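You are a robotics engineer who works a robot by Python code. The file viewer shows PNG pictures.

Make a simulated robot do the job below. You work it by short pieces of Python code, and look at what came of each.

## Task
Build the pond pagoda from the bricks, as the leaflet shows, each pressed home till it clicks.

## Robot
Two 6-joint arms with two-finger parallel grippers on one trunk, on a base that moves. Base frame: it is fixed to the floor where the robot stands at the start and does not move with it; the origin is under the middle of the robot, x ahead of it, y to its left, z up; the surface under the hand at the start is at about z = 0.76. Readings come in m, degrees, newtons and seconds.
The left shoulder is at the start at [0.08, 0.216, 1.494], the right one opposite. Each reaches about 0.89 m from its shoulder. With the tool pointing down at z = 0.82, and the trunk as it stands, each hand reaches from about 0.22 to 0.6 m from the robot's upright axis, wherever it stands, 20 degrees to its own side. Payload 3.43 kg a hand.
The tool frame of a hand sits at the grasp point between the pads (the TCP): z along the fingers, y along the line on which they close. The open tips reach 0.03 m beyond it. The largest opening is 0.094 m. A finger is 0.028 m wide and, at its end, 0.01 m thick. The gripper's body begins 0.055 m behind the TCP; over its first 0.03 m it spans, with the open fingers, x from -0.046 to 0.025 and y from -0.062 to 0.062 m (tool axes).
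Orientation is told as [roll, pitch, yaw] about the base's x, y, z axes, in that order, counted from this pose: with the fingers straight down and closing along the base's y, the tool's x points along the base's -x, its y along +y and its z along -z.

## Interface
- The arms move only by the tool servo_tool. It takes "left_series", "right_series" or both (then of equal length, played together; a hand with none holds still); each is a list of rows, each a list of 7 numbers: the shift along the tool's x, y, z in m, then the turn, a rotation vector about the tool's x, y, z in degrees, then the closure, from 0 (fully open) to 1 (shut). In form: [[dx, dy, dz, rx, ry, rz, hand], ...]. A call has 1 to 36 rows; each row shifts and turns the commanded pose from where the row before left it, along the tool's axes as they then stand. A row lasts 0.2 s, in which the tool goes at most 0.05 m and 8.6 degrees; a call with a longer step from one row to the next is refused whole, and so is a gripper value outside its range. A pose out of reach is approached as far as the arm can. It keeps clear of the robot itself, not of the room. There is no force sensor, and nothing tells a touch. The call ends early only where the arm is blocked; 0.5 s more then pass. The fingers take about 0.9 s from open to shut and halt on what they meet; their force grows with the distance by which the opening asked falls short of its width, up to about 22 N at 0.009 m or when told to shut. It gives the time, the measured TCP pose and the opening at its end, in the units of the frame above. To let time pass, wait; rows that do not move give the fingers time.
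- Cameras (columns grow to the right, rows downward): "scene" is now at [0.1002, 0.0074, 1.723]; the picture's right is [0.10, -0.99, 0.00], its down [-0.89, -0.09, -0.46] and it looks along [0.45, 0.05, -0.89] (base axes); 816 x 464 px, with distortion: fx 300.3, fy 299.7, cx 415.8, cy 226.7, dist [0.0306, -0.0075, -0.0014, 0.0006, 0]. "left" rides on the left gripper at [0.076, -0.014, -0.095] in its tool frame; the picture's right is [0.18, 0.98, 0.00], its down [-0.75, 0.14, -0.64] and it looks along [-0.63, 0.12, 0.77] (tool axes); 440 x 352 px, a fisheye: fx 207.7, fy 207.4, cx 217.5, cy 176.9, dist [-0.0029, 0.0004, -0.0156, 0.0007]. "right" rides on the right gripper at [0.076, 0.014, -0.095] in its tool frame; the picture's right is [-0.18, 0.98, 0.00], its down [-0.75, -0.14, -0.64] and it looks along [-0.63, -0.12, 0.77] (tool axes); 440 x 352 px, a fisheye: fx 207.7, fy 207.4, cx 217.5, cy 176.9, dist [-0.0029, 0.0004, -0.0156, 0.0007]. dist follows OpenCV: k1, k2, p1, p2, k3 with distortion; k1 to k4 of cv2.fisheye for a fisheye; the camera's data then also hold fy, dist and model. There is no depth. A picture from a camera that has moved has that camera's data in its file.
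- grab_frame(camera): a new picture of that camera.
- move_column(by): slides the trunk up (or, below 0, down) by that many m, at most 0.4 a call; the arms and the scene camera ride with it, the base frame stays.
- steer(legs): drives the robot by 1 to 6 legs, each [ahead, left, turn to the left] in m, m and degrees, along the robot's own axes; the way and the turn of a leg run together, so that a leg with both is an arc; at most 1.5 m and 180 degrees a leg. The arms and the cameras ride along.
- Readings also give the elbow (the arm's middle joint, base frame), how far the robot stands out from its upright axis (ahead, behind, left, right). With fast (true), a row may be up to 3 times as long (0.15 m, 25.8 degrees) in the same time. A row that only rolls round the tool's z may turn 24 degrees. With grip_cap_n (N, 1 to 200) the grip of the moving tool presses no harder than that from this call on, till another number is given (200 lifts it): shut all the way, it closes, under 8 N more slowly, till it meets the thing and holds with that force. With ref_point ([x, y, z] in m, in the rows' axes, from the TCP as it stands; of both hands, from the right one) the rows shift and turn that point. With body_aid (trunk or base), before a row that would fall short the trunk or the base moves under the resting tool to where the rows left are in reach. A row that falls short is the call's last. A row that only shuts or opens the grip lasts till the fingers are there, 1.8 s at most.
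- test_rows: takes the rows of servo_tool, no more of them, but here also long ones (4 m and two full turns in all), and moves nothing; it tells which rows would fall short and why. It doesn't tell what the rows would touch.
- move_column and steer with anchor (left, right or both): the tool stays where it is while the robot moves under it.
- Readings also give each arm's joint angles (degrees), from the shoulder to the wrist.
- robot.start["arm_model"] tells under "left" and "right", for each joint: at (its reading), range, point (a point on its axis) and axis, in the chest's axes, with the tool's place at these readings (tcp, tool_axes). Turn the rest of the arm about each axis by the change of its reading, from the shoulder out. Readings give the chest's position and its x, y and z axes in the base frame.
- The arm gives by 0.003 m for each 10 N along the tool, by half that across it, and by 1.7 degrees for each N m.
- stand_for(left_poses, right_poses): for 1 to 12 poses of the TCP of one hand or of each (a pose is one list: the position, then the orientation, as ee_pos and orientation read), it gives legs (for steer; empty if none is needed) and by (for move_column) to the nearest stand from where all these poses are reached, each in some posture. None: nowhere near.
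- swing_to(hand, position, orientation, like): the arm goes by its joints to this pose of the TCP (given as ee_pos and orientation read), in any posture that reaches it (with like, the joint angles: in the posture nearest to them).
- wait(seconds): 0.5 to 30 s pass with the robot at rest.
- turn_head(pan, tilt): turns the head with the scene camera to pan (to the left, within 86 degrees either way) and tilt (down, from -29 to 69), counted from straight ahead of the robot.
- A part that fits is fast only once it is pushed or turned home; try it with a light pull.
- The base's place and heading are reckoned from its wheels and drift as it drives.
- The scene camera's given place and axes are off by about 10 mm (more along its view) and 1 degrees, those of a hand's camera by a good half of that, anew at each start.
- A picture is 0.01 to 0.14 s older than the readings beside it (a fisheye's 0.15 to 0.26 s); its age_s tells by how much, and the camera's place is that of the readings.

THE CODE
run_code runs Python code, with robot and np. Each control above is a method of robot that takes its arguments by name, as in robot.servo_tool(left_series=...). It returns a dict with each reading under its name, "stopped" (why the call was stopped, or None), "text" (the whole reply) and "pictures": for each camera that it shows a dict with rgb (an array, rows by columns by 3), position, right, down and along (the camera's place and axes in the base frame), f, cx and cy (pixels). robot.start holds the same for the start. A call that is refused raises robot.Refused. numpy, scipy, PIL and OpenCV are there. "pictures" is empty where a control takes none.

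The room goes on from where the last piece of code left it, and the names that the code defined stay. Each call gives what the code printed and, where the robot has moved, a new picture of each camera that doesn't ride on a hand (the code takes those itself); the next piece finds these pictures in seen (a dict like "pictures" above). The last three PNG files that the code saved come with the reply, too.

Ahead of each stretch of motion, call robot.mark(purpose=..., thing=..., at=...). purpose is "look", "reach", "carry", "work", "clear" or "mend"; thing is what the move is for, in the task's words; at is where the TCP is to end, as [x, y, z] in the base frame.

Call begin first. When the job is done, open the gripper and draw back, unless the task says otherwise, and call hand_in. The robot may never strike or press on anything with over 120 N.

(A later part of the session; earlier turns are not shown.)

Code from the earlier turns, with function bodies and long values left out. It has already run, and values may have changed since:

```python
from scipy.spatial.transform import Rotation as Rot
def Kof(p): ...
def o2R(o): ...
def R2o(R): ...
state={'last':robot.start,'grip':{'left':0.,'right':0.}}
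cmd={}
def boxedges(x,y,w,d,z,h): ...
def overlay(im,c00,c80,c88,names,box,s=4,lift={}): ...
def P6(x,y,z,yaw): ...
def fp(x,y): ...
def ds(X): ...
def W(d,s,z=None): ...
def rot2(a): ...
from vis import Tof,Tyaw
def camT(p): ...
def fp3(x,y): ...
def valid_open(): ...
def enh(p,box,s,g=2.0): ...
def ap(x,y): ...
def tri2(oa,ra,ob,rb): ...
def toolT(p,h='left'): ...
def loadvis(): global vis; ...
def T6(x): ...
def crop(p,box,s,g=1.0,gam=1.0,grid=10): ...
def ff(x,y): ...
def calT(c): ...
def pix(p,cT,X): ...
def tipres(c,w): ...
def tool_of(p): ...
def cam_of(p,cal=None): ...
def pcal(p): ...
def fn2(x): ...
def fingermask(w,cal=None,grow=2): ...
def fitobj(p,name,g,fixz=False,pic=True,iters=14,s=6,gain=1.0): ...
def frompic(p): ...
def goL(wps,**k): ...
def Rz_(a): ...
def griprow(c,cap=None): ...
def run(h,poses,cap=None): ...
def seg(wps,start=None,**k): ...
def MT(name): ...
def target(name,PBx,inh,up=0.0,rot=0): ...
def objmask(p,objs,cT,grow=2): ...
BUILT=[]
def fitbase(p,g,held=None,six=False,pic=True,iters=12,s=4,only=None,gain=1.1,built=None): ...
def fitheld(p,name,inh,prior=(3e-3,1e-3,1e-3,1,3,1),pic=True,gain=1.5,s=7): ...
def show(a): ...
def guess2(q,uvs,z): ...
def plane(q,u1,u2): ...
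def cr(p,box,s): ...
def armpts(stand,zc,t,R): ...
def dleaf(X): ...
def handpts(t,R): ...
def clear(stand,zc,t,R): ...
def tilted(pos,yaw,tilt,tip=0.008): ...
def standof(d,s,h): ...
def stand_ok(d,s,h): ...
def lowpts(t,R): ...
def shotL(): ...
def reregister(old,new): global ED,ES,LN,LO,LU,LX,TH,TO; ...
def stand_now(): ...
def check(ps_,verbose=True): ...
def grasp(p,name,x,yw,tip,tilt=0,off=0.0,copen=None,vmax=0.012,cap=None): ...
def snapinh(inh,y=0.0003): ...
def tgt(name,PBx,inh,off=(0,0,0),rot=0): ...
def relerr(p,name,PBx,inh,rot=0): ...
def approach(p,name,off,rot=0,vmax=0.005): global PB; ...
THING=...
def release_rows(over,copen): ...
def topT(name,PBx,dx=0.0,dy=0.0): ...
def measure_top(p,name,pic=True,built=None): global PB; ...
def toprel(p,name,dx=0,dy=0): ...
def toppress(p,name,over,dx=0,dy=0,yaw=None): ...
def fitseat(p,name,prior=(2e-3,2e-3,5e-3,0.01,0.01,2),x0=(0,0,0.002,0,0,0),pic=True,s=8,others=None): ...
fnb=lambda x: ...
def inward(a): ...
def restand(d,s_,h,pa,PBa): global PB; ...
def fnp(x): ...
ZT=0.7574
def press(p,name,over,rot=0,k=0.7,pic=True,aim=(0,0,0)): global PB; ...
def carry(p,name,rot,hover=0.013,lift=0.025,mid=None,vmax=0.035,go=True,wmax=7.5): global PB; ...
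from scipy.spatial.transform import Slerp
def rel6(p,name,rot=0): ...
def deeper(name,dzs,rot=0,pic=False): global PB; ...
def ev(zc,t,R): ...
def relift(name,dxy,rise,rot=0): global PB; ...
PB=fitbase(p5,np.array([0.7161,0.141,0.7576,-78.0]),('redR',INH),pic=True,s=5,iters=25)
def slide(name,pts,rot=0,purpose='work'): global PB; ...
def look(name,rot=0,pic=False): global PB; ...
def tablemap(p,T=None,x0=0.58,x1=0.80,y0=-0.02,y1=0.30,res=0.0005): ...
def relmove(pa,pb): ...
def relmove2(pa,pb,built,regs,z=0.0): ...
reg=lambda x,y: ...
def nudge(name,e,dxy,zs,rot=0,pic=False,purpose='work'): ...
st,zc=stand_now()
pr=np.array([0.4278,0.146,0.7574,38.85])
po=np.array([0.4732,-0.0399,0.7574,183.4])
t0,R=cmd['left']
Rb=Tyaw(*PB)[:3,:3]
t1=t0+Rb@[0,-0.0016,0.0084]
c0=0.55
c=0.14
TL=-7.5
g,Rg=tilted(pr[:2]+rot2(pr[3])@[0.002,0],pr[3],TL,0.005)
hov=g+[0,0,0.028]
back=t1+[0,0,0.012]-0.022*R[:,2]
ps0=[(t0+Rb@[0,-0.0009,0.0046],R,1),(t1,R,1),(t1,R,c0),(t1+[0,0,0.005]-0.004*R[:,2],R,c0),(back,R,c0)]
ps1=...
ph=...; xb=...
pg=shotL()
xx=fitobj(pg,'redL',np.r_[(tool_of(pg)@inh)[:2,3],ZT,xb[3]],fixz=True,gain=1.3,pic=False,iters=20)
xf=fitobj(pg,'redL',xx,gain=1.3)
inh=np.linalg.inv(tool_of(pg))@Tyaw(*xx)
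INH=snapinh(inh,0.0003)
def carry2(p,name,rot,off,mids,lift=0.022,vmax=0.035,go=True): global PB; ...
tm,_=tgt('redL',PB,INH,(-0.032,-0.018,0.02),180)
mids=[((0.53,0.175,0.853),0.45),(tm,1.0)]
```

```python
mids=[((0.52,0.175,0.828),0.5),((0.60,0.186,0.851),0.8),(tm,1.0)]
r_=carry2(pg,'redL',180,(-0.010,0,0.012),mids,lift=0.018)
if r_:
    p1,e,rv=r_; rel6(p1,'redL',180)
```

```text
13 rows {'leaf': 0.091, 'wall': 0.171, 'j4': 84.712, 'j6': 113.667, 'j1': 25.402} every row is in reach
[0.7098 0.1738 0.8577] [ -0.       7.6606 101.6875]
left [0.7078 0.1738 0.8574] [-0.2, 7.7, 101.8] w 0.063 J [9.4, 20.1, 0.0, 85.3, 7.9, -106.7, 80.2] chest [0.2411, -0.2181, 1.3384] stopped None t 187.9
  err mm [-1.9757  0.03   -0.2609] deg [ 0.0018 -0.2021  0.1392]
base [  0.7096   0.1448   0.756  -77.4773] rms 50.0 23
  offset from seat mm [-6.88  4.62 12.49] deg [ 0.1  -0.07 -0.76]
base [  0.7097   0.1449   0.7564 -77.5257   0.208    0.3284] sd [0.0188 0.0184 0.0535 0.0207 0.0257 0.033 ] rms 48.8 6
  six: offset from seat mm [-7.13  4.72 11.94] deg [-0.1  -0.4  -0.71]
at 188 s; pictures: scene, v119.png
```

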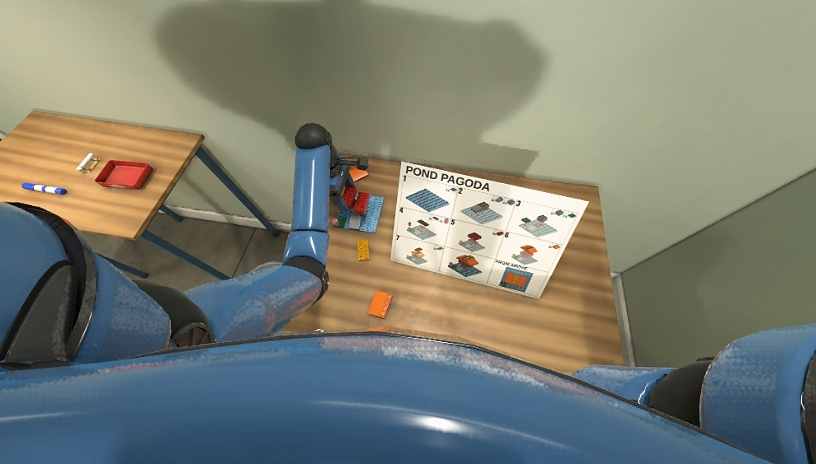

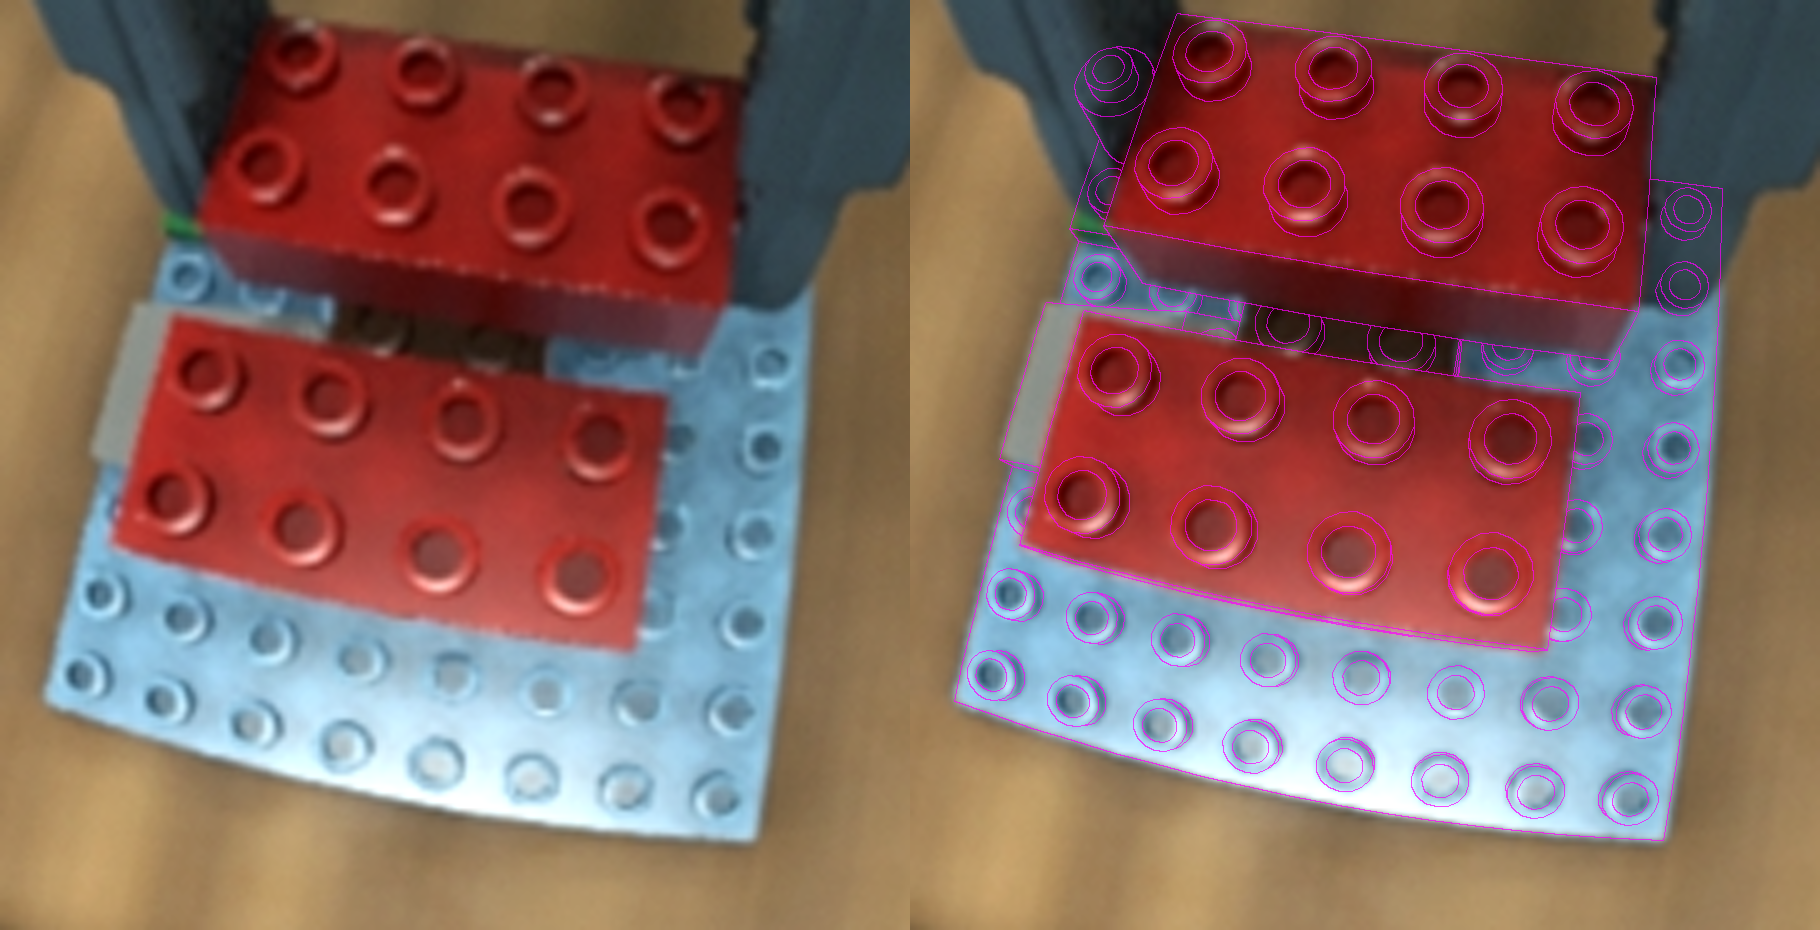

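```python
def approach(p,name,off,rot=0,vmax=0.005,pic=False):
    frompic(p); t,R=tgt(name,PB,INH,off,rot); run('left',seg([(t,R,1)],vmax=vmax)); state.pop('lastrel',None)
    return look(name,rot,pic)
p2,e,rv=approach(p1,'redL',(-0.0009,-0.0001,0.0056),180); rel6(p2,'redL',180)
```

```text
left [0.7063 0.1667 0.8519] [-0.1, 7.7, 102.3] w 0.063 J [8.7, 19.1, 0.0, 85.8, 7.9, -106.1, 81.4] chest [0.2414, -0.2181, 1.3384] stopped None t 189.5
  err mm [ 1.515  -0.5957  1.9956] deg [-0.0172 -0.1053 -0.2094]
base [  0.7105   0.145    0.7566 -77.3941] rms 48.8 10
  offset from seat mm [0.37 0.38 6.79] deg [ 0.09 -0.02 -0.34]
base [  0.7106   0.1452   0.7568 -77.47     0.1896   0.2585] sd [0.0185 0.0176 0.0511 0.0205 0.0245 0.0319] rms 47.4 3
  six: offset from seat mm [0.2  0.44 6.49] deg [-0.1  -0.28 -0.27]
at 190 s; pictures: scene
```

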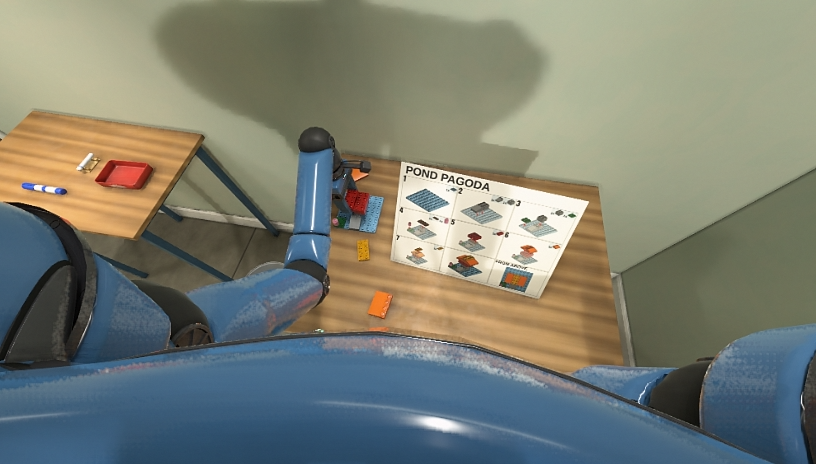

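```python
z0=e[2]*1e3-0.15
p3,e3,rv=slide('redL',[(0.0,-0.5,5.2-z0),(0.2,-0.5,3.8-z0),(0.35,-0.5,2.2-z0),(0.35,-0.5,0.4-z0)],180); rel6(p3,'redL',180)
```

```text
left [0.7055 0.1661 0.8485] [-0.2, 7.7, 102.3] w 0.063 J [8.7, 19.0, 0.0, 85.3, 7.9, -105.5, 81.3] chest [0.2424, -0.218, 1.3385] stopped None t 191.0
  err mm [ 1.1266 -0.7451  4.8396] deg [ 0.0041 -0.202  -0.196 ]
base [  0.7104   0.145    0.7563 -77.5122] rms 48.0 4
  offset from seat mm [0.36 0.07 3.8 ] deg [ 0.2  -0.09 -0.16]
base [  0.7105   0.1451   0.7565 -77.5306   0.1785   0.1714] sd [0.0185 0.0172 0.0496 0.0206 0.0241 0.0316] rms 47.1 4
  six: offset from seat mm [0.24 0.17 3.6 ] deg [ 0.02 -0.26 -0.14]
at 192 s; pictures: scene
```

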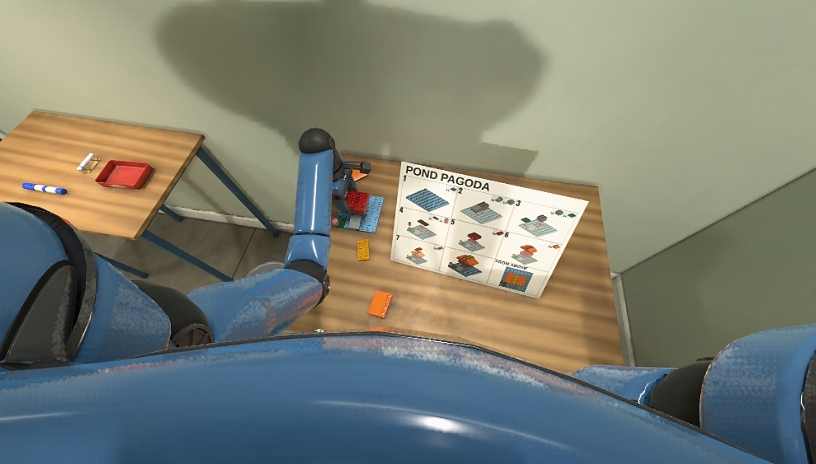

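```python
p4,e4,rv=slide('redL',[(-0.1,0,-2.5),(-0.25,0,-5),(-0.35,0,-7),(-0.4,0,-8.0)],180); rel6(p4,'redL',180)
show(np.hstack([crop(p,(150,160,290,290),6,1.3,1.0) for p in (p3,p4)]))
```

```text
left [0.7044 0.1682 0.8453] [-0.2, 7.8, 102.3] w 0.063 J [8.8, 19.1, 0.0, 84.4, 7.9, -104.8, 81.1] chest [0.2399, -0.2207, 1.3392] stopped None t 192.5
  err mm [0.113  0.9644 9.6396] deg [-0.0936 -0.2235 -0.1958]
base [  0.7095   0.145    0.7565 -77.5479] rms 48.2 7
  offset from seat mm [0.32 0.18 0.67] deg [ 0.18 -0.07 -0.19]
base [  0.7096   0.1451   0.7566 -77.5435   0.136    0.0445] sd [0.0192 0.0169 0.0517 0.0197 0.0243 0.0307] rms 47.9 2
  six: offset from seat mm [0.3  0.26 0.61] deg [ 0.05 -0.12 -0.19]
at 193 s; pictures: scene, v120.png
```

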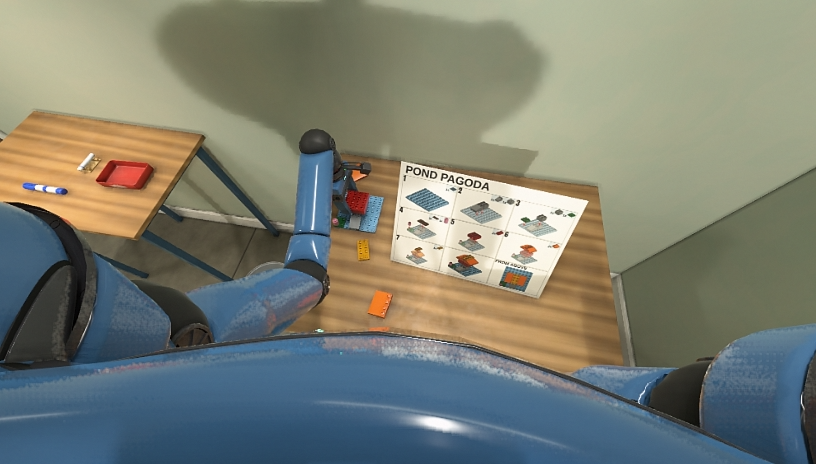

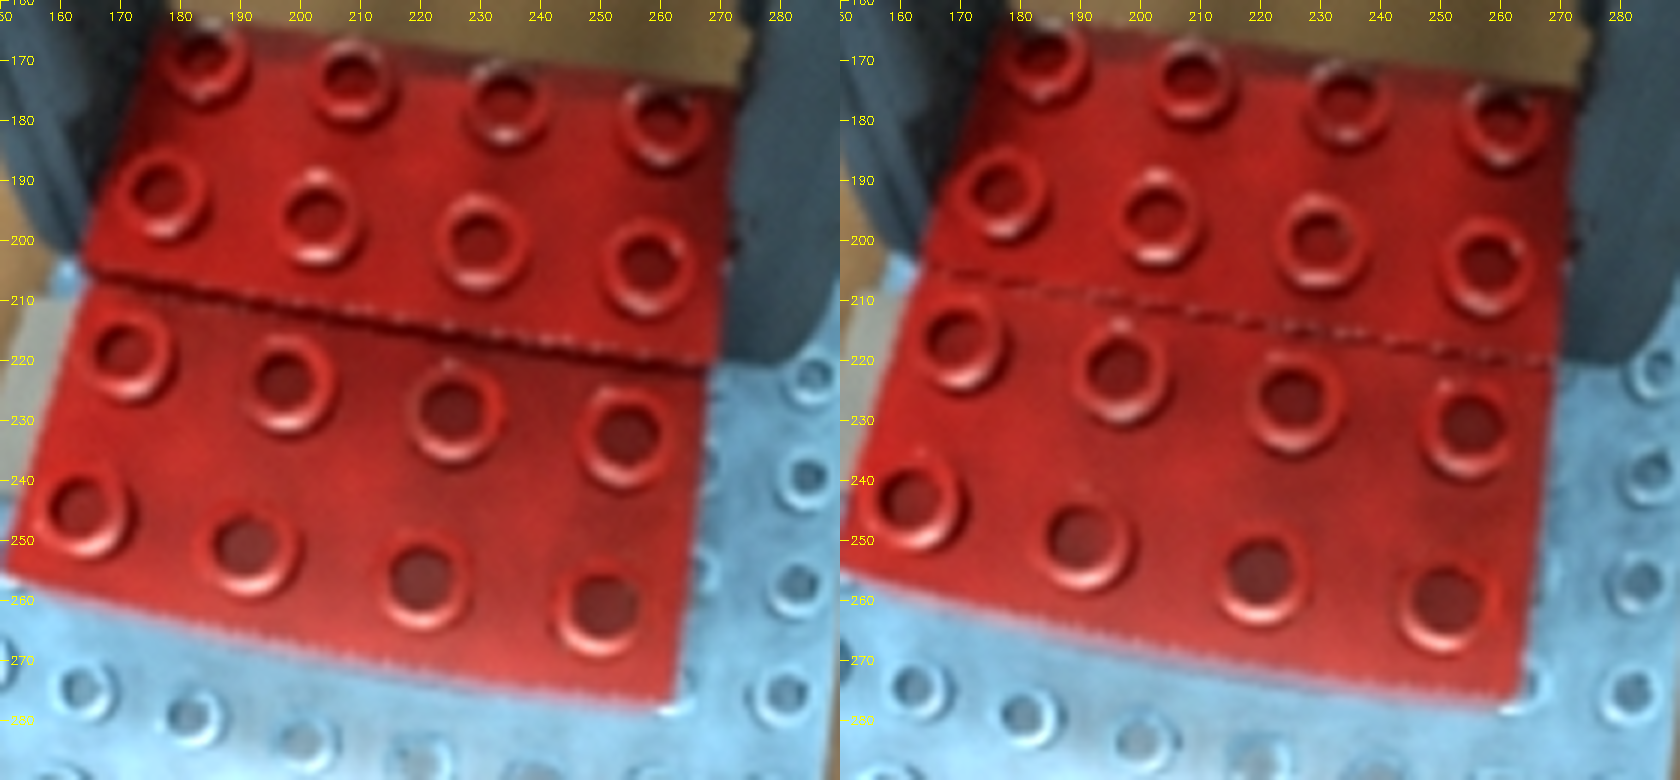

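```python
BUILT.append('redL')
st,zc=stand_now()
t0,R=cmd['left']; Rb=Tyaw(*PB)[:3,:3]; t1=t0+Rb@[0.0003,0,0.0087]; c0=0.2; c=0.14
g,Rg=tilted(po[:2]+rot2(po[3])@[0,0.008],po[3]-90,0,0.0065); hov=g+[0,0,0.028]
up=t1+[0,0,0.026]
ps0=[(t0+[0,0,0.0048],R,1),(t1,R,1),(t1,R,c0),(t1+[0,0,0.009],R,c0),(up,R,c0)]
ps1=seg([(W(0.30,0.16,0.868),o2R([0,5,100]),c),(W(0.17,0.215,0.845),o2R([0,2,96]),c),(hov,Rg,c)],start=ps0[-1],vmax=0.035)
for t,Rr,_ in ps0+ps1: print(t,ds(t)[0],R2o(Rr).round(0),ev(zc,t,Rr))
print(check(ps0+ps1))
```

```text
[0.7043 0.1672 0.8405] [0.386  0.1358] [  0.   8. 103.] leaf 0.086 wall 0.178 j1 9 j2 19 j4 83 j6 104 in -0.024
[0.7044 0.1669 0.8444] [0.386  0.1361] [  0.   8. 103.] leaf 0.085 wall 0.178 j1 9 j2 19 j4 84 j6 105 in -0.024
[0.7044 0.1669 0.8444] [0.386  0.1361] [  0.   8. 103.] leaf 0.085 wall 0.178 j1 9 j2 19 j4 84 j6 105 in -0.024
[0.7044 0.1669 0.8534] [0.386  0.1361] [  0.   8. 103.] leaf 0.084 wall 0.178 j1 9 j2 20 j4 85 j6 106 in -0.024
[0.7044 0.1669 0.8704] [0.386  0.1361] [  0.   8. 103.] leaf 0.082 wall 0.178 j1 9 j2 20 j4 88 j6 109 in -0.024
[0.6884 0.1581 0.8699] [0.3685 0.1409] [ -0.   7. 102.] leaf 0.074 wall 0.196 j1 8 j2 17 j4 92 j6 110 in -0.021
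[0.6595 0.1421 0.869 ] [0.3366 0.1498] [ -0.   6. 101.] leaf 0.063 wall 0.227 j1 7 j2 12 j4 99 j6 112 in -0.014
[0.6305 0.126  0.8681] [0.3047 0.1587] [ -0.   5. 100.] leaf 0.053 wall 0.258 j1 6 j2 7 j4 106 j6 114 in -0.009
[0.6038 0.1072 0.8635] [0.2743 0.1709] [-0.  4. 99.] leaf 0.054 wall 0.288 j1 5 j2 2 j4 111 j6 114 in -0.004
[0.5775 0.0878 0.8581] [0.2442 0.1836] [-0.  4. 98.] leaf 0.068 wall 0.318 j1 2 j2 -3 j4 116 j6 113 in -0.001
[0.5511 0.0684 0.8528] [0.2141 0.1963] [-0.  3. 97.] leaf 0.080 wall 0.348 j1 -0 j2 -8 j4 120 j6 112 in -0.000
[0.5248 0.049  0.8475] [0.184  0.2091] [-0.  2. 96.] leaf 0.077 wall 0.378 j1 -4 j2 -13 j4 123 j6 110 in -0.003
[0.5056 0.0243 0.8409] [0.1596 0.2287] [-0.  2. 96.] leaf 0.075 wall 0.402 j1 -9 j2 -17 j4 125 j6 108 in -0.011
[ 0.4926 -0.0052  0.8331] [0.1401 0.2543] [-0.  1. 95.] leaf 0.077 wall 0.421 j1 -17 j2 -20 j4 126 j6 106 in -0.025
[ 0.4795 -0.0346  0.8254] [0.1206 0.2799] [-0.  0. 94.] leaf 0.086 wall 0.441 j1 -25 j2 -21 j4 126 j6 104 in -0.041
[ 0.4737 -0.0479  0.8219] [0.1118 0.2915] [ 0.  0. 93.] leaf 0.091 wall 0.450 j1 -29 j2 -22 j4 125 j6 103 in -0.049
16 rows {'leaf': 0.053, 'wall': 0.178, 'j4': 83.459, 'j6': 113.565, 'j1': 29.16} every row is in reach
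True
at 193 s; pictures: scene
```

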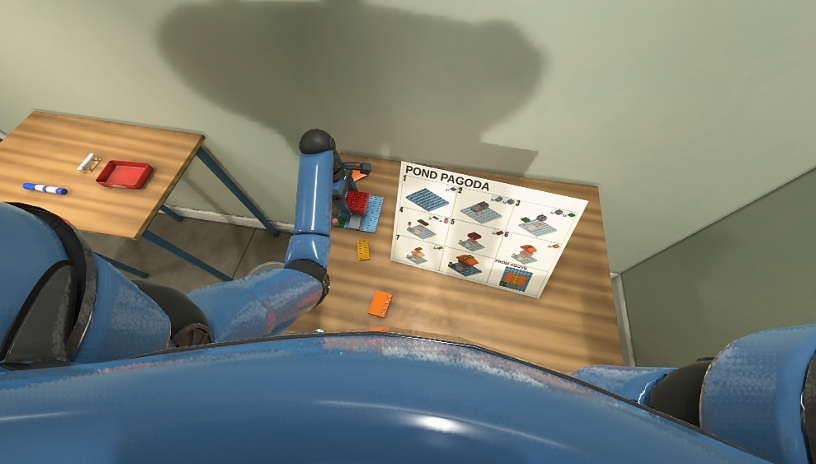

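```python
up=t1+[0,0,0.031]
ps0=[(t0+[0,0,0.0048],R,1),(t1,R,1),(t1,R,c0),(t1+[0,0,0.009],R,c0),(t1+[0,0,0.022],R,c0),(up,R,c0)]
ps1=seg([(W(0.308,0.158,0.8725),o2R([0,4,100]),c),(W(0.17,0.215,0.845),o2R([0,2,96]),c),(hov,Rg,c)],start=ps0[-1],vmax=0.035)
if check(ps0+ps1):
    robot.mark(purpose='clear',thing=THING['redL'],at=[float(v) for v in up])
    run('left',ps0)
    robot.mark(purpose='reach',thing=THING['orL'],at=[float(v) for v in g])
    run('left',ps1); ph=shotL()
    xb=fitobj(ph,'orL',po,fixz=True,gain=1.0,iters=24)
    xf=fitobj(ph,'orL',xb,fixz=False,pic=False)
    show(crop(ph,(0,0,440,352),3,1.2,grid=0))
```

```text
17 rows {'leaf': 0.051, 'wall': 0.178, 'j4': 83.459, 'j6': 114.042, 'j1': 29.16} every row is in reach
left [0.7057 0.1679 0.8765] [-0.2, 7.2, 102.3] w 0.0752 J [8.5, 19.7, 0.0, 89.5, 7.6, -110.1, 82.0] chest [0.2421, -0.2198, 1.3384] stopped None t 195.0
  err mm [1.3484 0.9573 1.1396] deg [ 0.4924 -0.0947 -0.1969]
left [ 0.4745 -0.0471  0.8225] [0.0, -0.4, 93.4] w 0.0813 J [-30.2, -22.0, 0.0, 125.5, -0.4, -103.6, 109.3] chest [0.2422, -0.2199, 1.3384] stopped None t 197.5
  err mm [0.8255 0.7859 0.6   ] deg [ 0.3993  0.0237 -0.    ]
orL [  0.4726  -0.0365   0.7574 183.4403] sd [0.0359 0.0374 0.01   0.0908] rms 15.2 23
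orL [  0.4726  -0.0365   0.7574 183.427 ] sd [0.0439 0.0722 0.1234 0.0898] rms 15.3 5
at 198 s; pictures: scene, v121.png, v122.png
```

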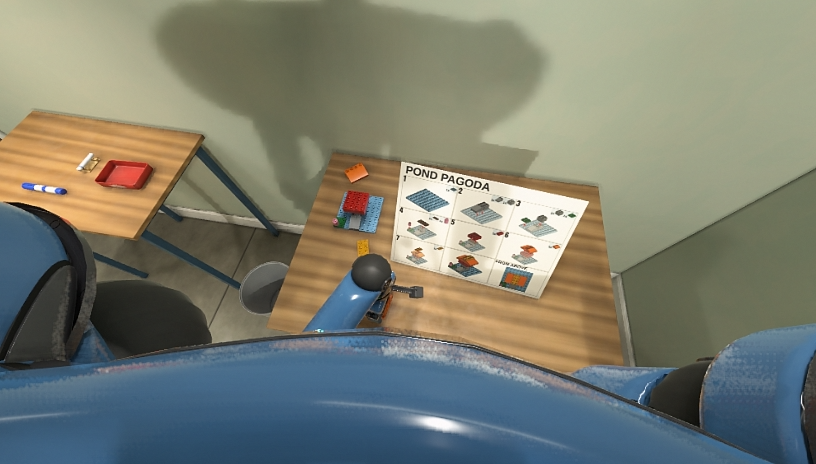

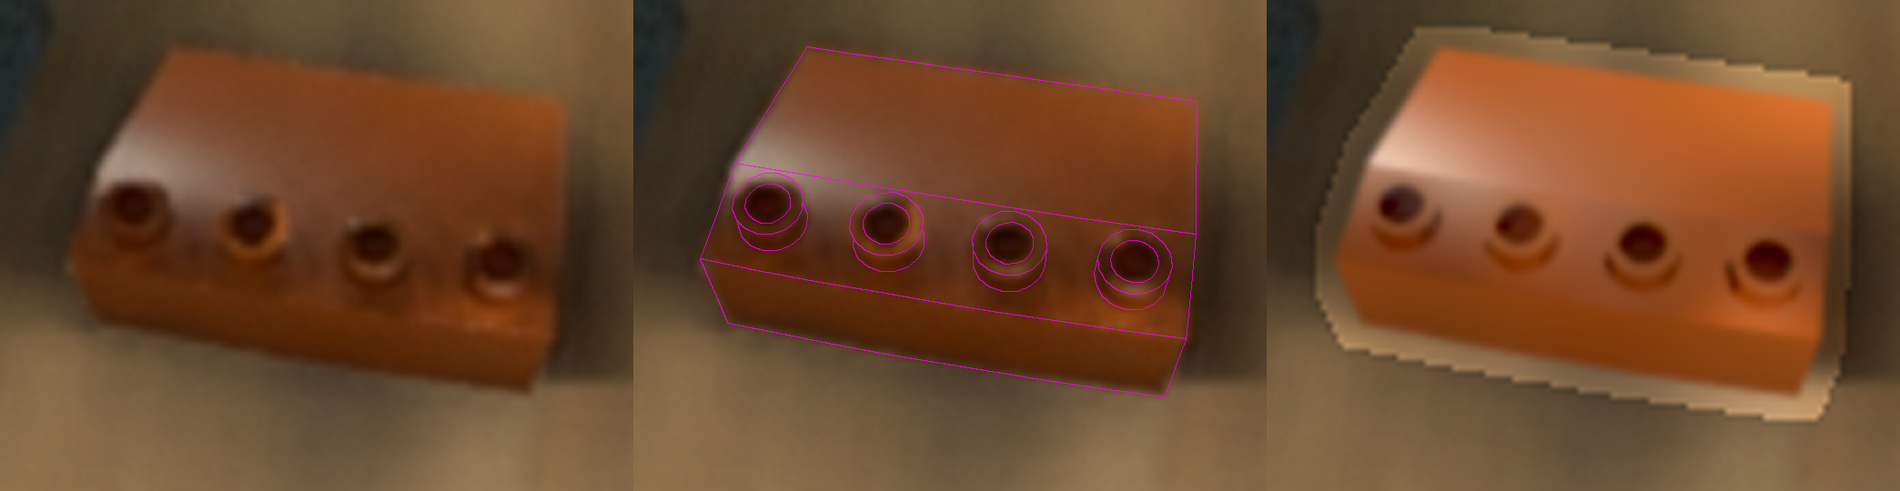

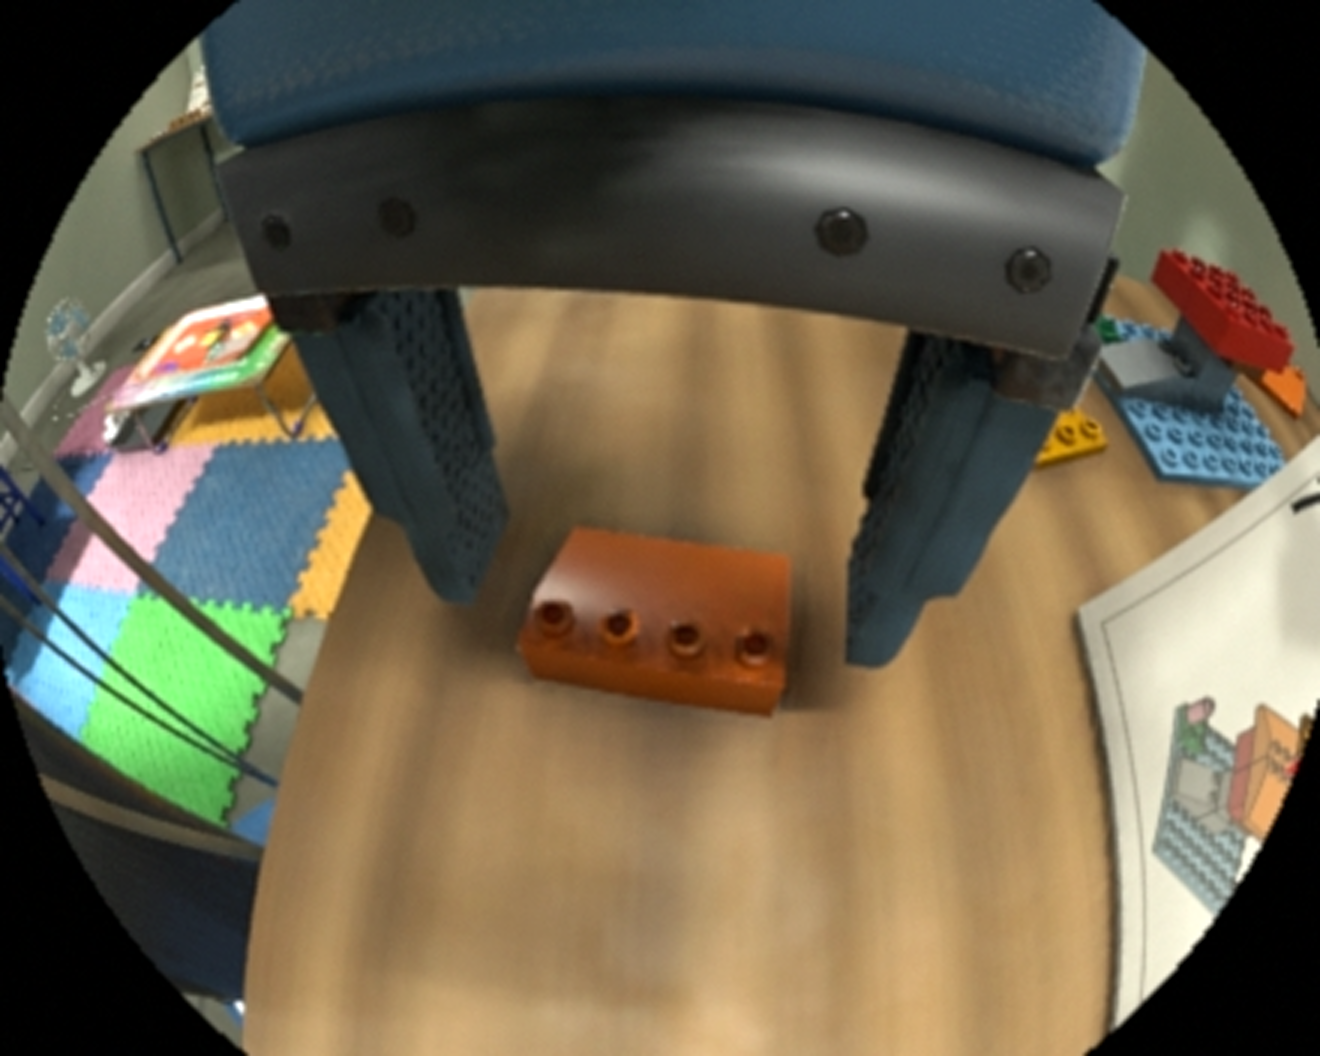

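```python
pg,inh=grasp(ph,'orL',xb,xb[3]-90,0.0062,tilt=0,off=-0.007)
pg=shotL(); xx=fitobj(pg,'orL',np.r_[(tool_of(pg)@inh)[:2,3],ZT,xb[3]],fixz=True,gain=1.1,pic=False,iters=24); xf=fitobj(pg,'orL',xx,gain=1.1)
for x_ in (xx,xf): print((np.linalg.inv(tool_of(pg))@Tyaw(*x_))[:3,3]*1e3)
print(R2o(tool_of(pg)[:3,:3]))
```

```text
5 rows {'leaf': 0.085, 'wall': 0.449, 'j4': 120.97, 'j6': 102.766, 'j1': 29.32} every row is in reach
left [ 0.473  -0.045   0.7929] [0.0, 0.1, 93.5] w 0.063 J [-29.2, -22.9, 0.0, 120.9, 0.0, -97.9, 108.4] chest [0.2421, -0.2198, 1.3384] stopped None t 200.3
  err mm [-0.0156 -1.5195 -0.7   ] deg [-0.0998 -0.0061  0.0597]
tool [ 0.4732 -0.0453  0.7931] aim [ 0.473  -0.0435  0.7936]
orL [  0.4722  -0.0367   0.7574 183.447 ] sd [0.0416 0.0286 0.01   0.0734] rms 20.2 7
in hand mm [-8.6832  0.5275 35.6399]
orL [  0.4722  -0.0367   0.7574 183.4462] sd [0.0418 0.0284 0.0099 0.0725] rms 19.4 3
orL [  0.4722  -0.0366   0.7572 183.4095] sd [0.0419 0.0673 0.1069 0.0754] rms 19.4 8
[-8.7234  0.5172 35.6888]
[-8.8397  0.5228 35.8864]
[ 0.0157  0.0917 93.466 ]
at 201 s; pictures: scene, v123.png, v124.png
```

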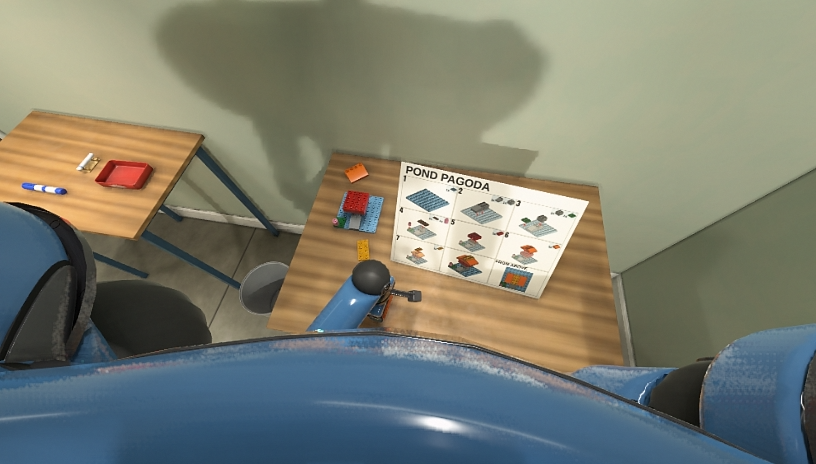

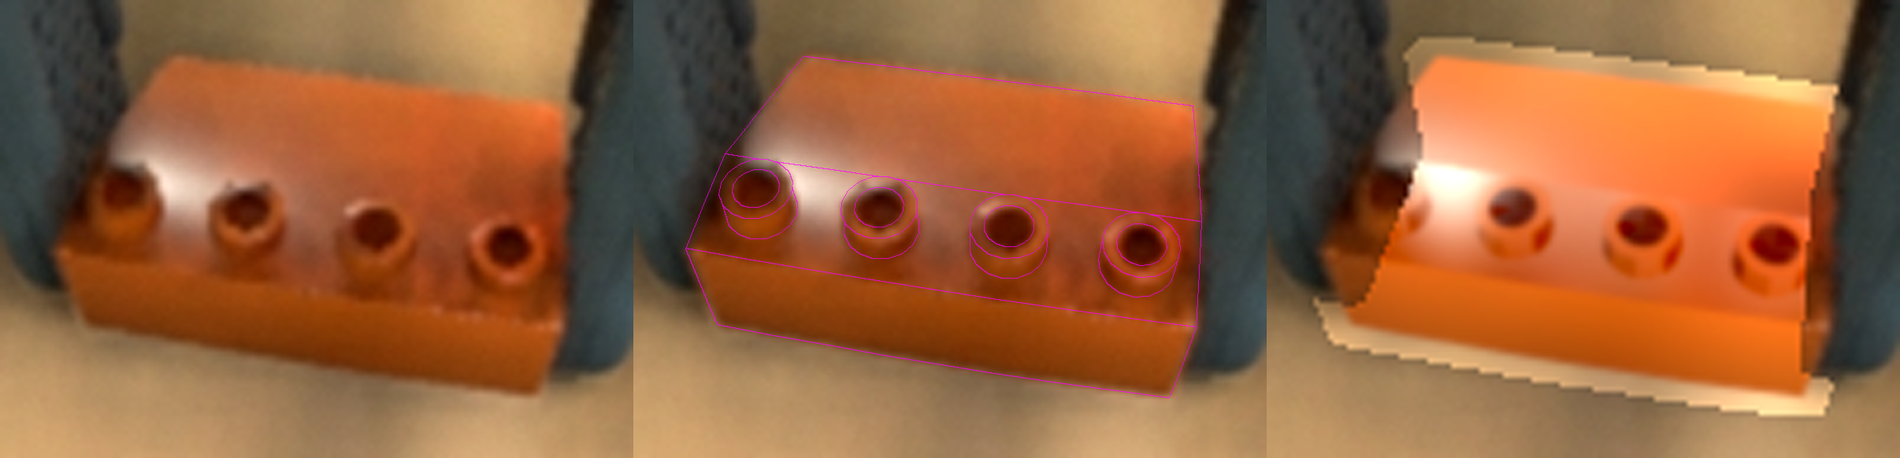

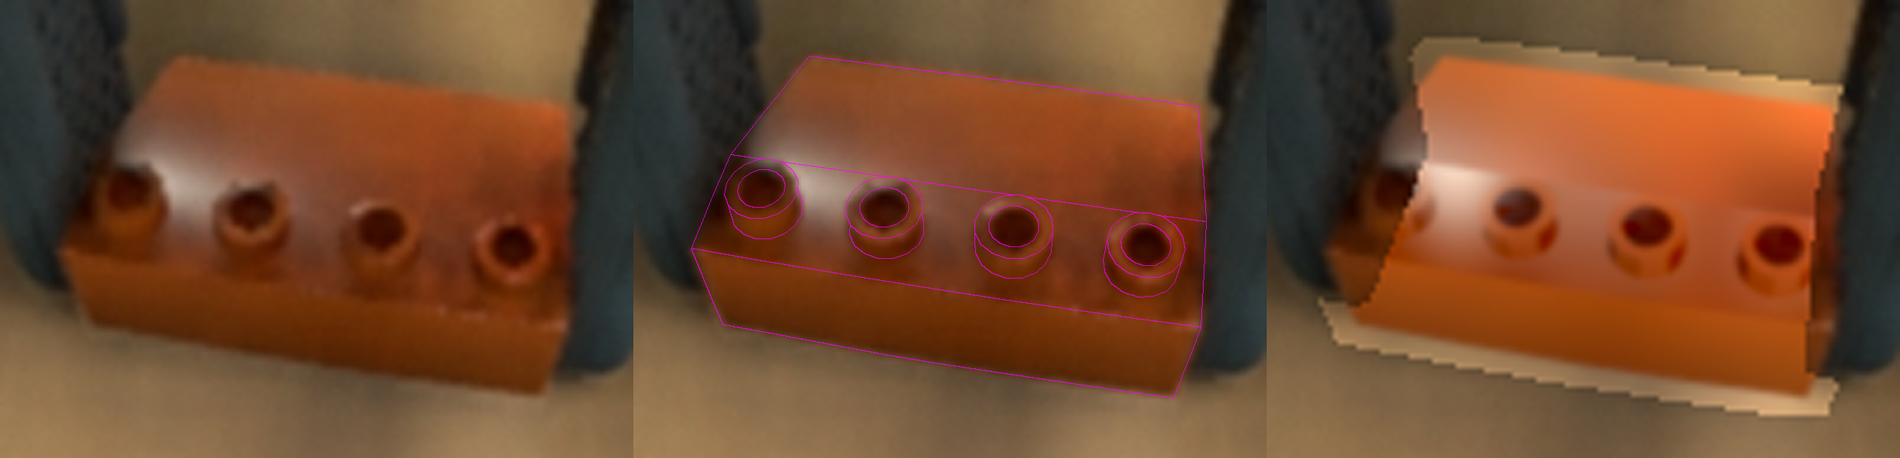

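```python
inh=np.linalg.inv(tool_of(pg))@Tyaw(*xx); inh[:3,3]=[-0.00875,0.0005,0.03575]; INH=snapinh(inh,0.0005); print(INH); ROT=0
mids=[(W(0.165,0.215,0.838),0.3),(W(0.295,0.150,0.8735),0.9),(W(0.35,0.138,0.877),1.0)]
r_=carry2(pg,'orL',0,(0,0,0.012),mids,lift=0.018)
if r_:
    p1,e,rv=r_; rel6(p1,'orL',0)
```

```text
[[ 0.      1.      0.0016 -0.0088]
 [ 1.     -0.      0.      0.0005]
 [ 0.      0.0016 -1.      0.0357]
 [ 0.      0.      0.      1.    ]]
13 rows {'leaf': 0.055, 'wall': 0.178, 'j4': 90.304, 'j6': 114.199, 'j1': 28.853} every row is in reach
[0.7067 0.1601 0.8747] [  0.       0.0917 102.4521]
left [0.7056 0.164  0.8744] [0.1, 0.1, 102.2] w 0.063 J [4.9, 19.1, 0.0, 90.5, 0.1, -109.7, 83.0] chest [0.2421, -0.2199, 1.3384] stopped None t 203.9
  err mm [-1.1253  3.9032 -0.3132] deg [-0.0294  0.0959 -0.2523]
base [  0.7095   0.1464   0.7563 -77.5804] rms 36.5 5
  offset from seat mm [-1.59 -0.58 12.46] deg [ 0.01 -0.06 -0.29]
base [  0.7096   0.1465   0.7564 -77.6377   0.2151   0.0705] sd [0.021  0.0198 0.0579 0.0221 0.0283 0.037 ] rms 36.2 4
  six: offset from seat mm [-1.66 -0.39 12.39] deg [-0.21 -0.13 -0.23]
at 204 s; pictures: scene, v125.png
```

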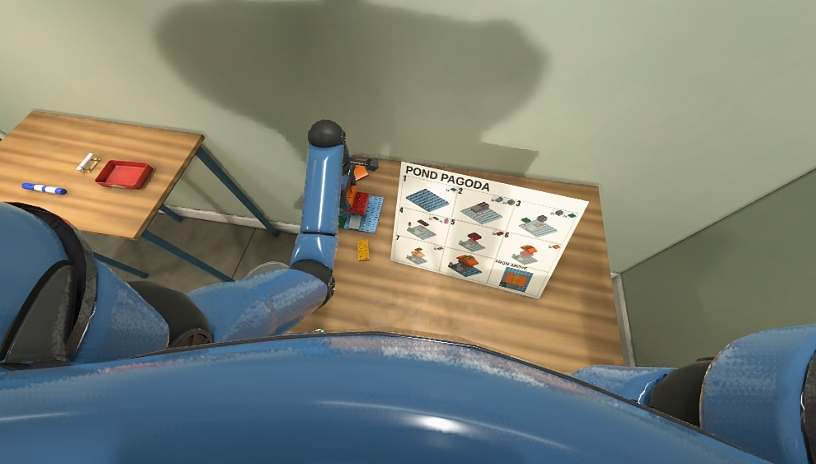

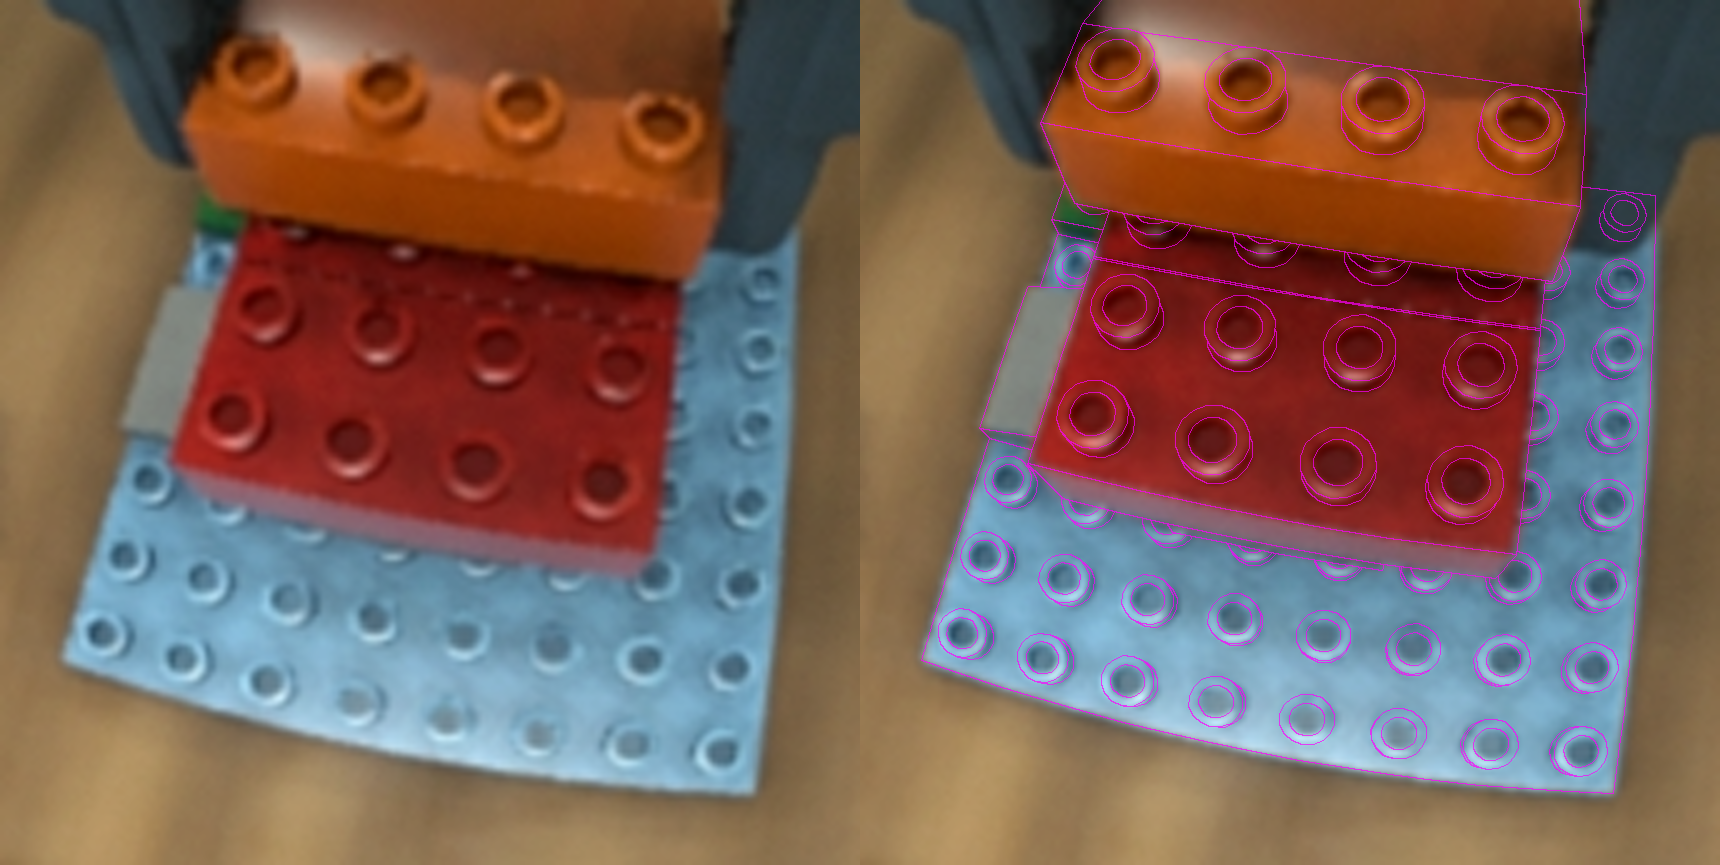

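```python
p2,e,rv=approach(p1,'orL',(0,0,0.0050),0); e6,_=rel6(p2,'orL',0)
h2=fitheld(p2,'orL',INH,prior=(3e-3,1e-3,1e-5,0.01,2,0.01),pic=False)
```

```text
left [0.7066 0.1599 0.8676] [-0.1, 0.1, 102.7] w 0.063 J [4.6, 18.9, 0.0, 89.4, 0.1, -108.3, 83.8] chest [0.2421, -0.2197, 1.3384] stopped None t 205.2
  err mm [-0.0805 -1.5843  0.1027] deg [ 0.0137 -0.0994  0.2805]
base [  0.7101   0.1458   0.7566 -77.563 ] rms 37.9 9
  offset from seat mm [0.87 0.32 4.5 ] deg [ 0.02 -0.01  0.23]
base [  0.7102   0.1458   0.7567 -77.6248   0.1731   0.164 ] sd [0.0202 0.0192 0.054  0.0207 0.027  0.0374] rms 37.2 2
  six: offset from seat mm [0.7  0.46 4.36] deg [-0.15 -0.18  0.29]
held orL d [-0.1767 -0.0183 -0.0018 -0.0012 -1.0971  0.0018] sd [0.0545 0.0301 0.01   0.01   0.1126 0.0099] pos [-8.9267  0.4817 35.7482] rms 27.2 2
at 206 s; pictures: scene
```

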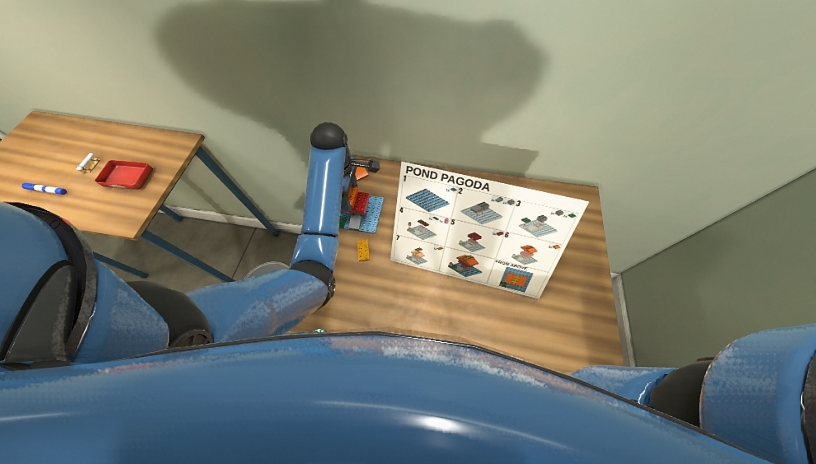

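```python
p3,e3,rv=slide('orL',[(-0.75,-0.35,0.5),(-0.7,-0.35,-0.5),(-0.7,-0.35,-2.0),(-0.7,-0.35,-3.8)],0); rel6(p3,'orL',0)
```

```text
left [0.7061 0.1607 0.8671] [-0.2, 0.1, 102.7] w 0.063 J [4.7, 18.8, 0.0, 89.2, 0.1, -108.0, 83.6] chest [0.2409, -0.2187, 1.3387] stopped None t 206.7
  err mm [-0.0879 -1.3925  3.4027] deg [ 0.0354 -0.197   0.2807]
base [  0.71     0.1449   0.7567 -77.201 ] rms 37.0 5
  offset from seat mm [-0.22 -0.29  3.5 ] deg [ 0.18 -0.03 -0.1 ]
base [  0.7101   0.1449   0.7567 -77.2377   0.2418   0.0598] sd [0.0202 0.0193 0.0516 0.0212 0.0274 0.0357] rms 36.5 2
  six: offset from seat mm [-0.28 -0.06  3.5 ] deg [-0.06 -0.09 -0.07]
at 207 s; pictures: scene
```

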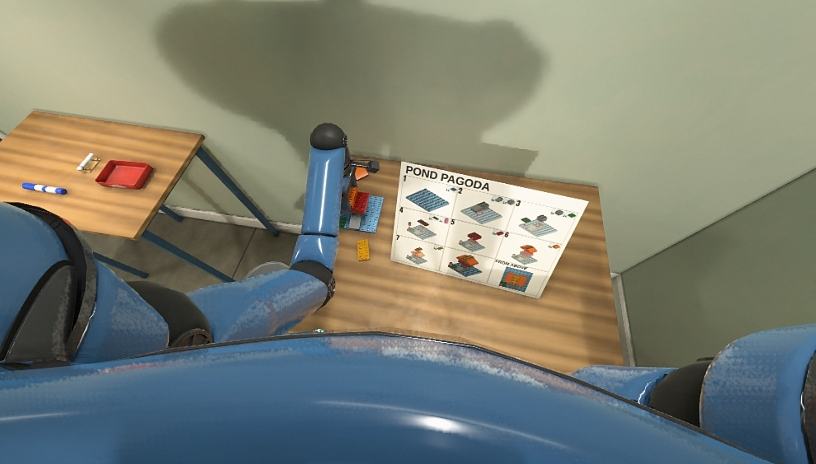

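```python
p4,e4,rv=slide('orL',[(0,0,-2.5),(0,0,-5),(0,0,-7),(0,0,-8.5)],0); rel6(p4,'orL',0)
h2=fitheld(p4,'orL',INH,prior=(3e-3,1e-3,3e-3,1,2,1),pic=False); h2=fitheld(p3,'orL',INH,prior=(3e-3,1e-3,3e-3,1,2,1),pic=False)
show(np.hstack([crop(p,(150,150,290,290),6,1.3,1.0) for p in (p3,p4)]))
```

```text
left [0.7073 0.1616 0.8634] [-0.1, 0.0, 102.6] w 0.063 J [4.7, 18.8, 0.0, 88.5, 0.1, -107.2, 83.6] chest [0.2399, -0.2194, 1.3385] stopped None t 208.4
  err mm [ 1.1121 -0.4925  8.2027] deg [ 0.1112 -0.0778  0.1804]
base [  0.7106   0.1456   0.7565 -77.2879] rms 36.3 5
  offset from seat mm [-0.26  0.04  0.31] deg [ 0.16  0.1  -0.08]
base [  0.7106   0.1456   0.7564 -77.2952   0.0117  -0.0412] sd [0.0194 0.0187 0.0508 0.0207 0.0265 0.0353] rms 36.4 2
  six: offset from seat mm [-0.22  0.04  0.36] deg [ 0.14  0.14 -0.08]
held orL d [ 0.3376  0.3115 -0.237  -0.6447 -0.4962 -0.3755] sd [0.0959 0.0819 0.1231 0.1756 0.1276 0.1238] pos [-8.4124  0.8115 35.513 ] rms 26.8 11
held orL d [-0.1137  0.1131 -0.0265 -0.3857 -1.0387 -0.05  ] sd [0.0828 0.0723 0.1146 0.1571 0.1078 0.1034] pos [-8.8637  0.6131 35.7235] rms 26.2 11
at 209 s; pictures: scene, v126.png
```

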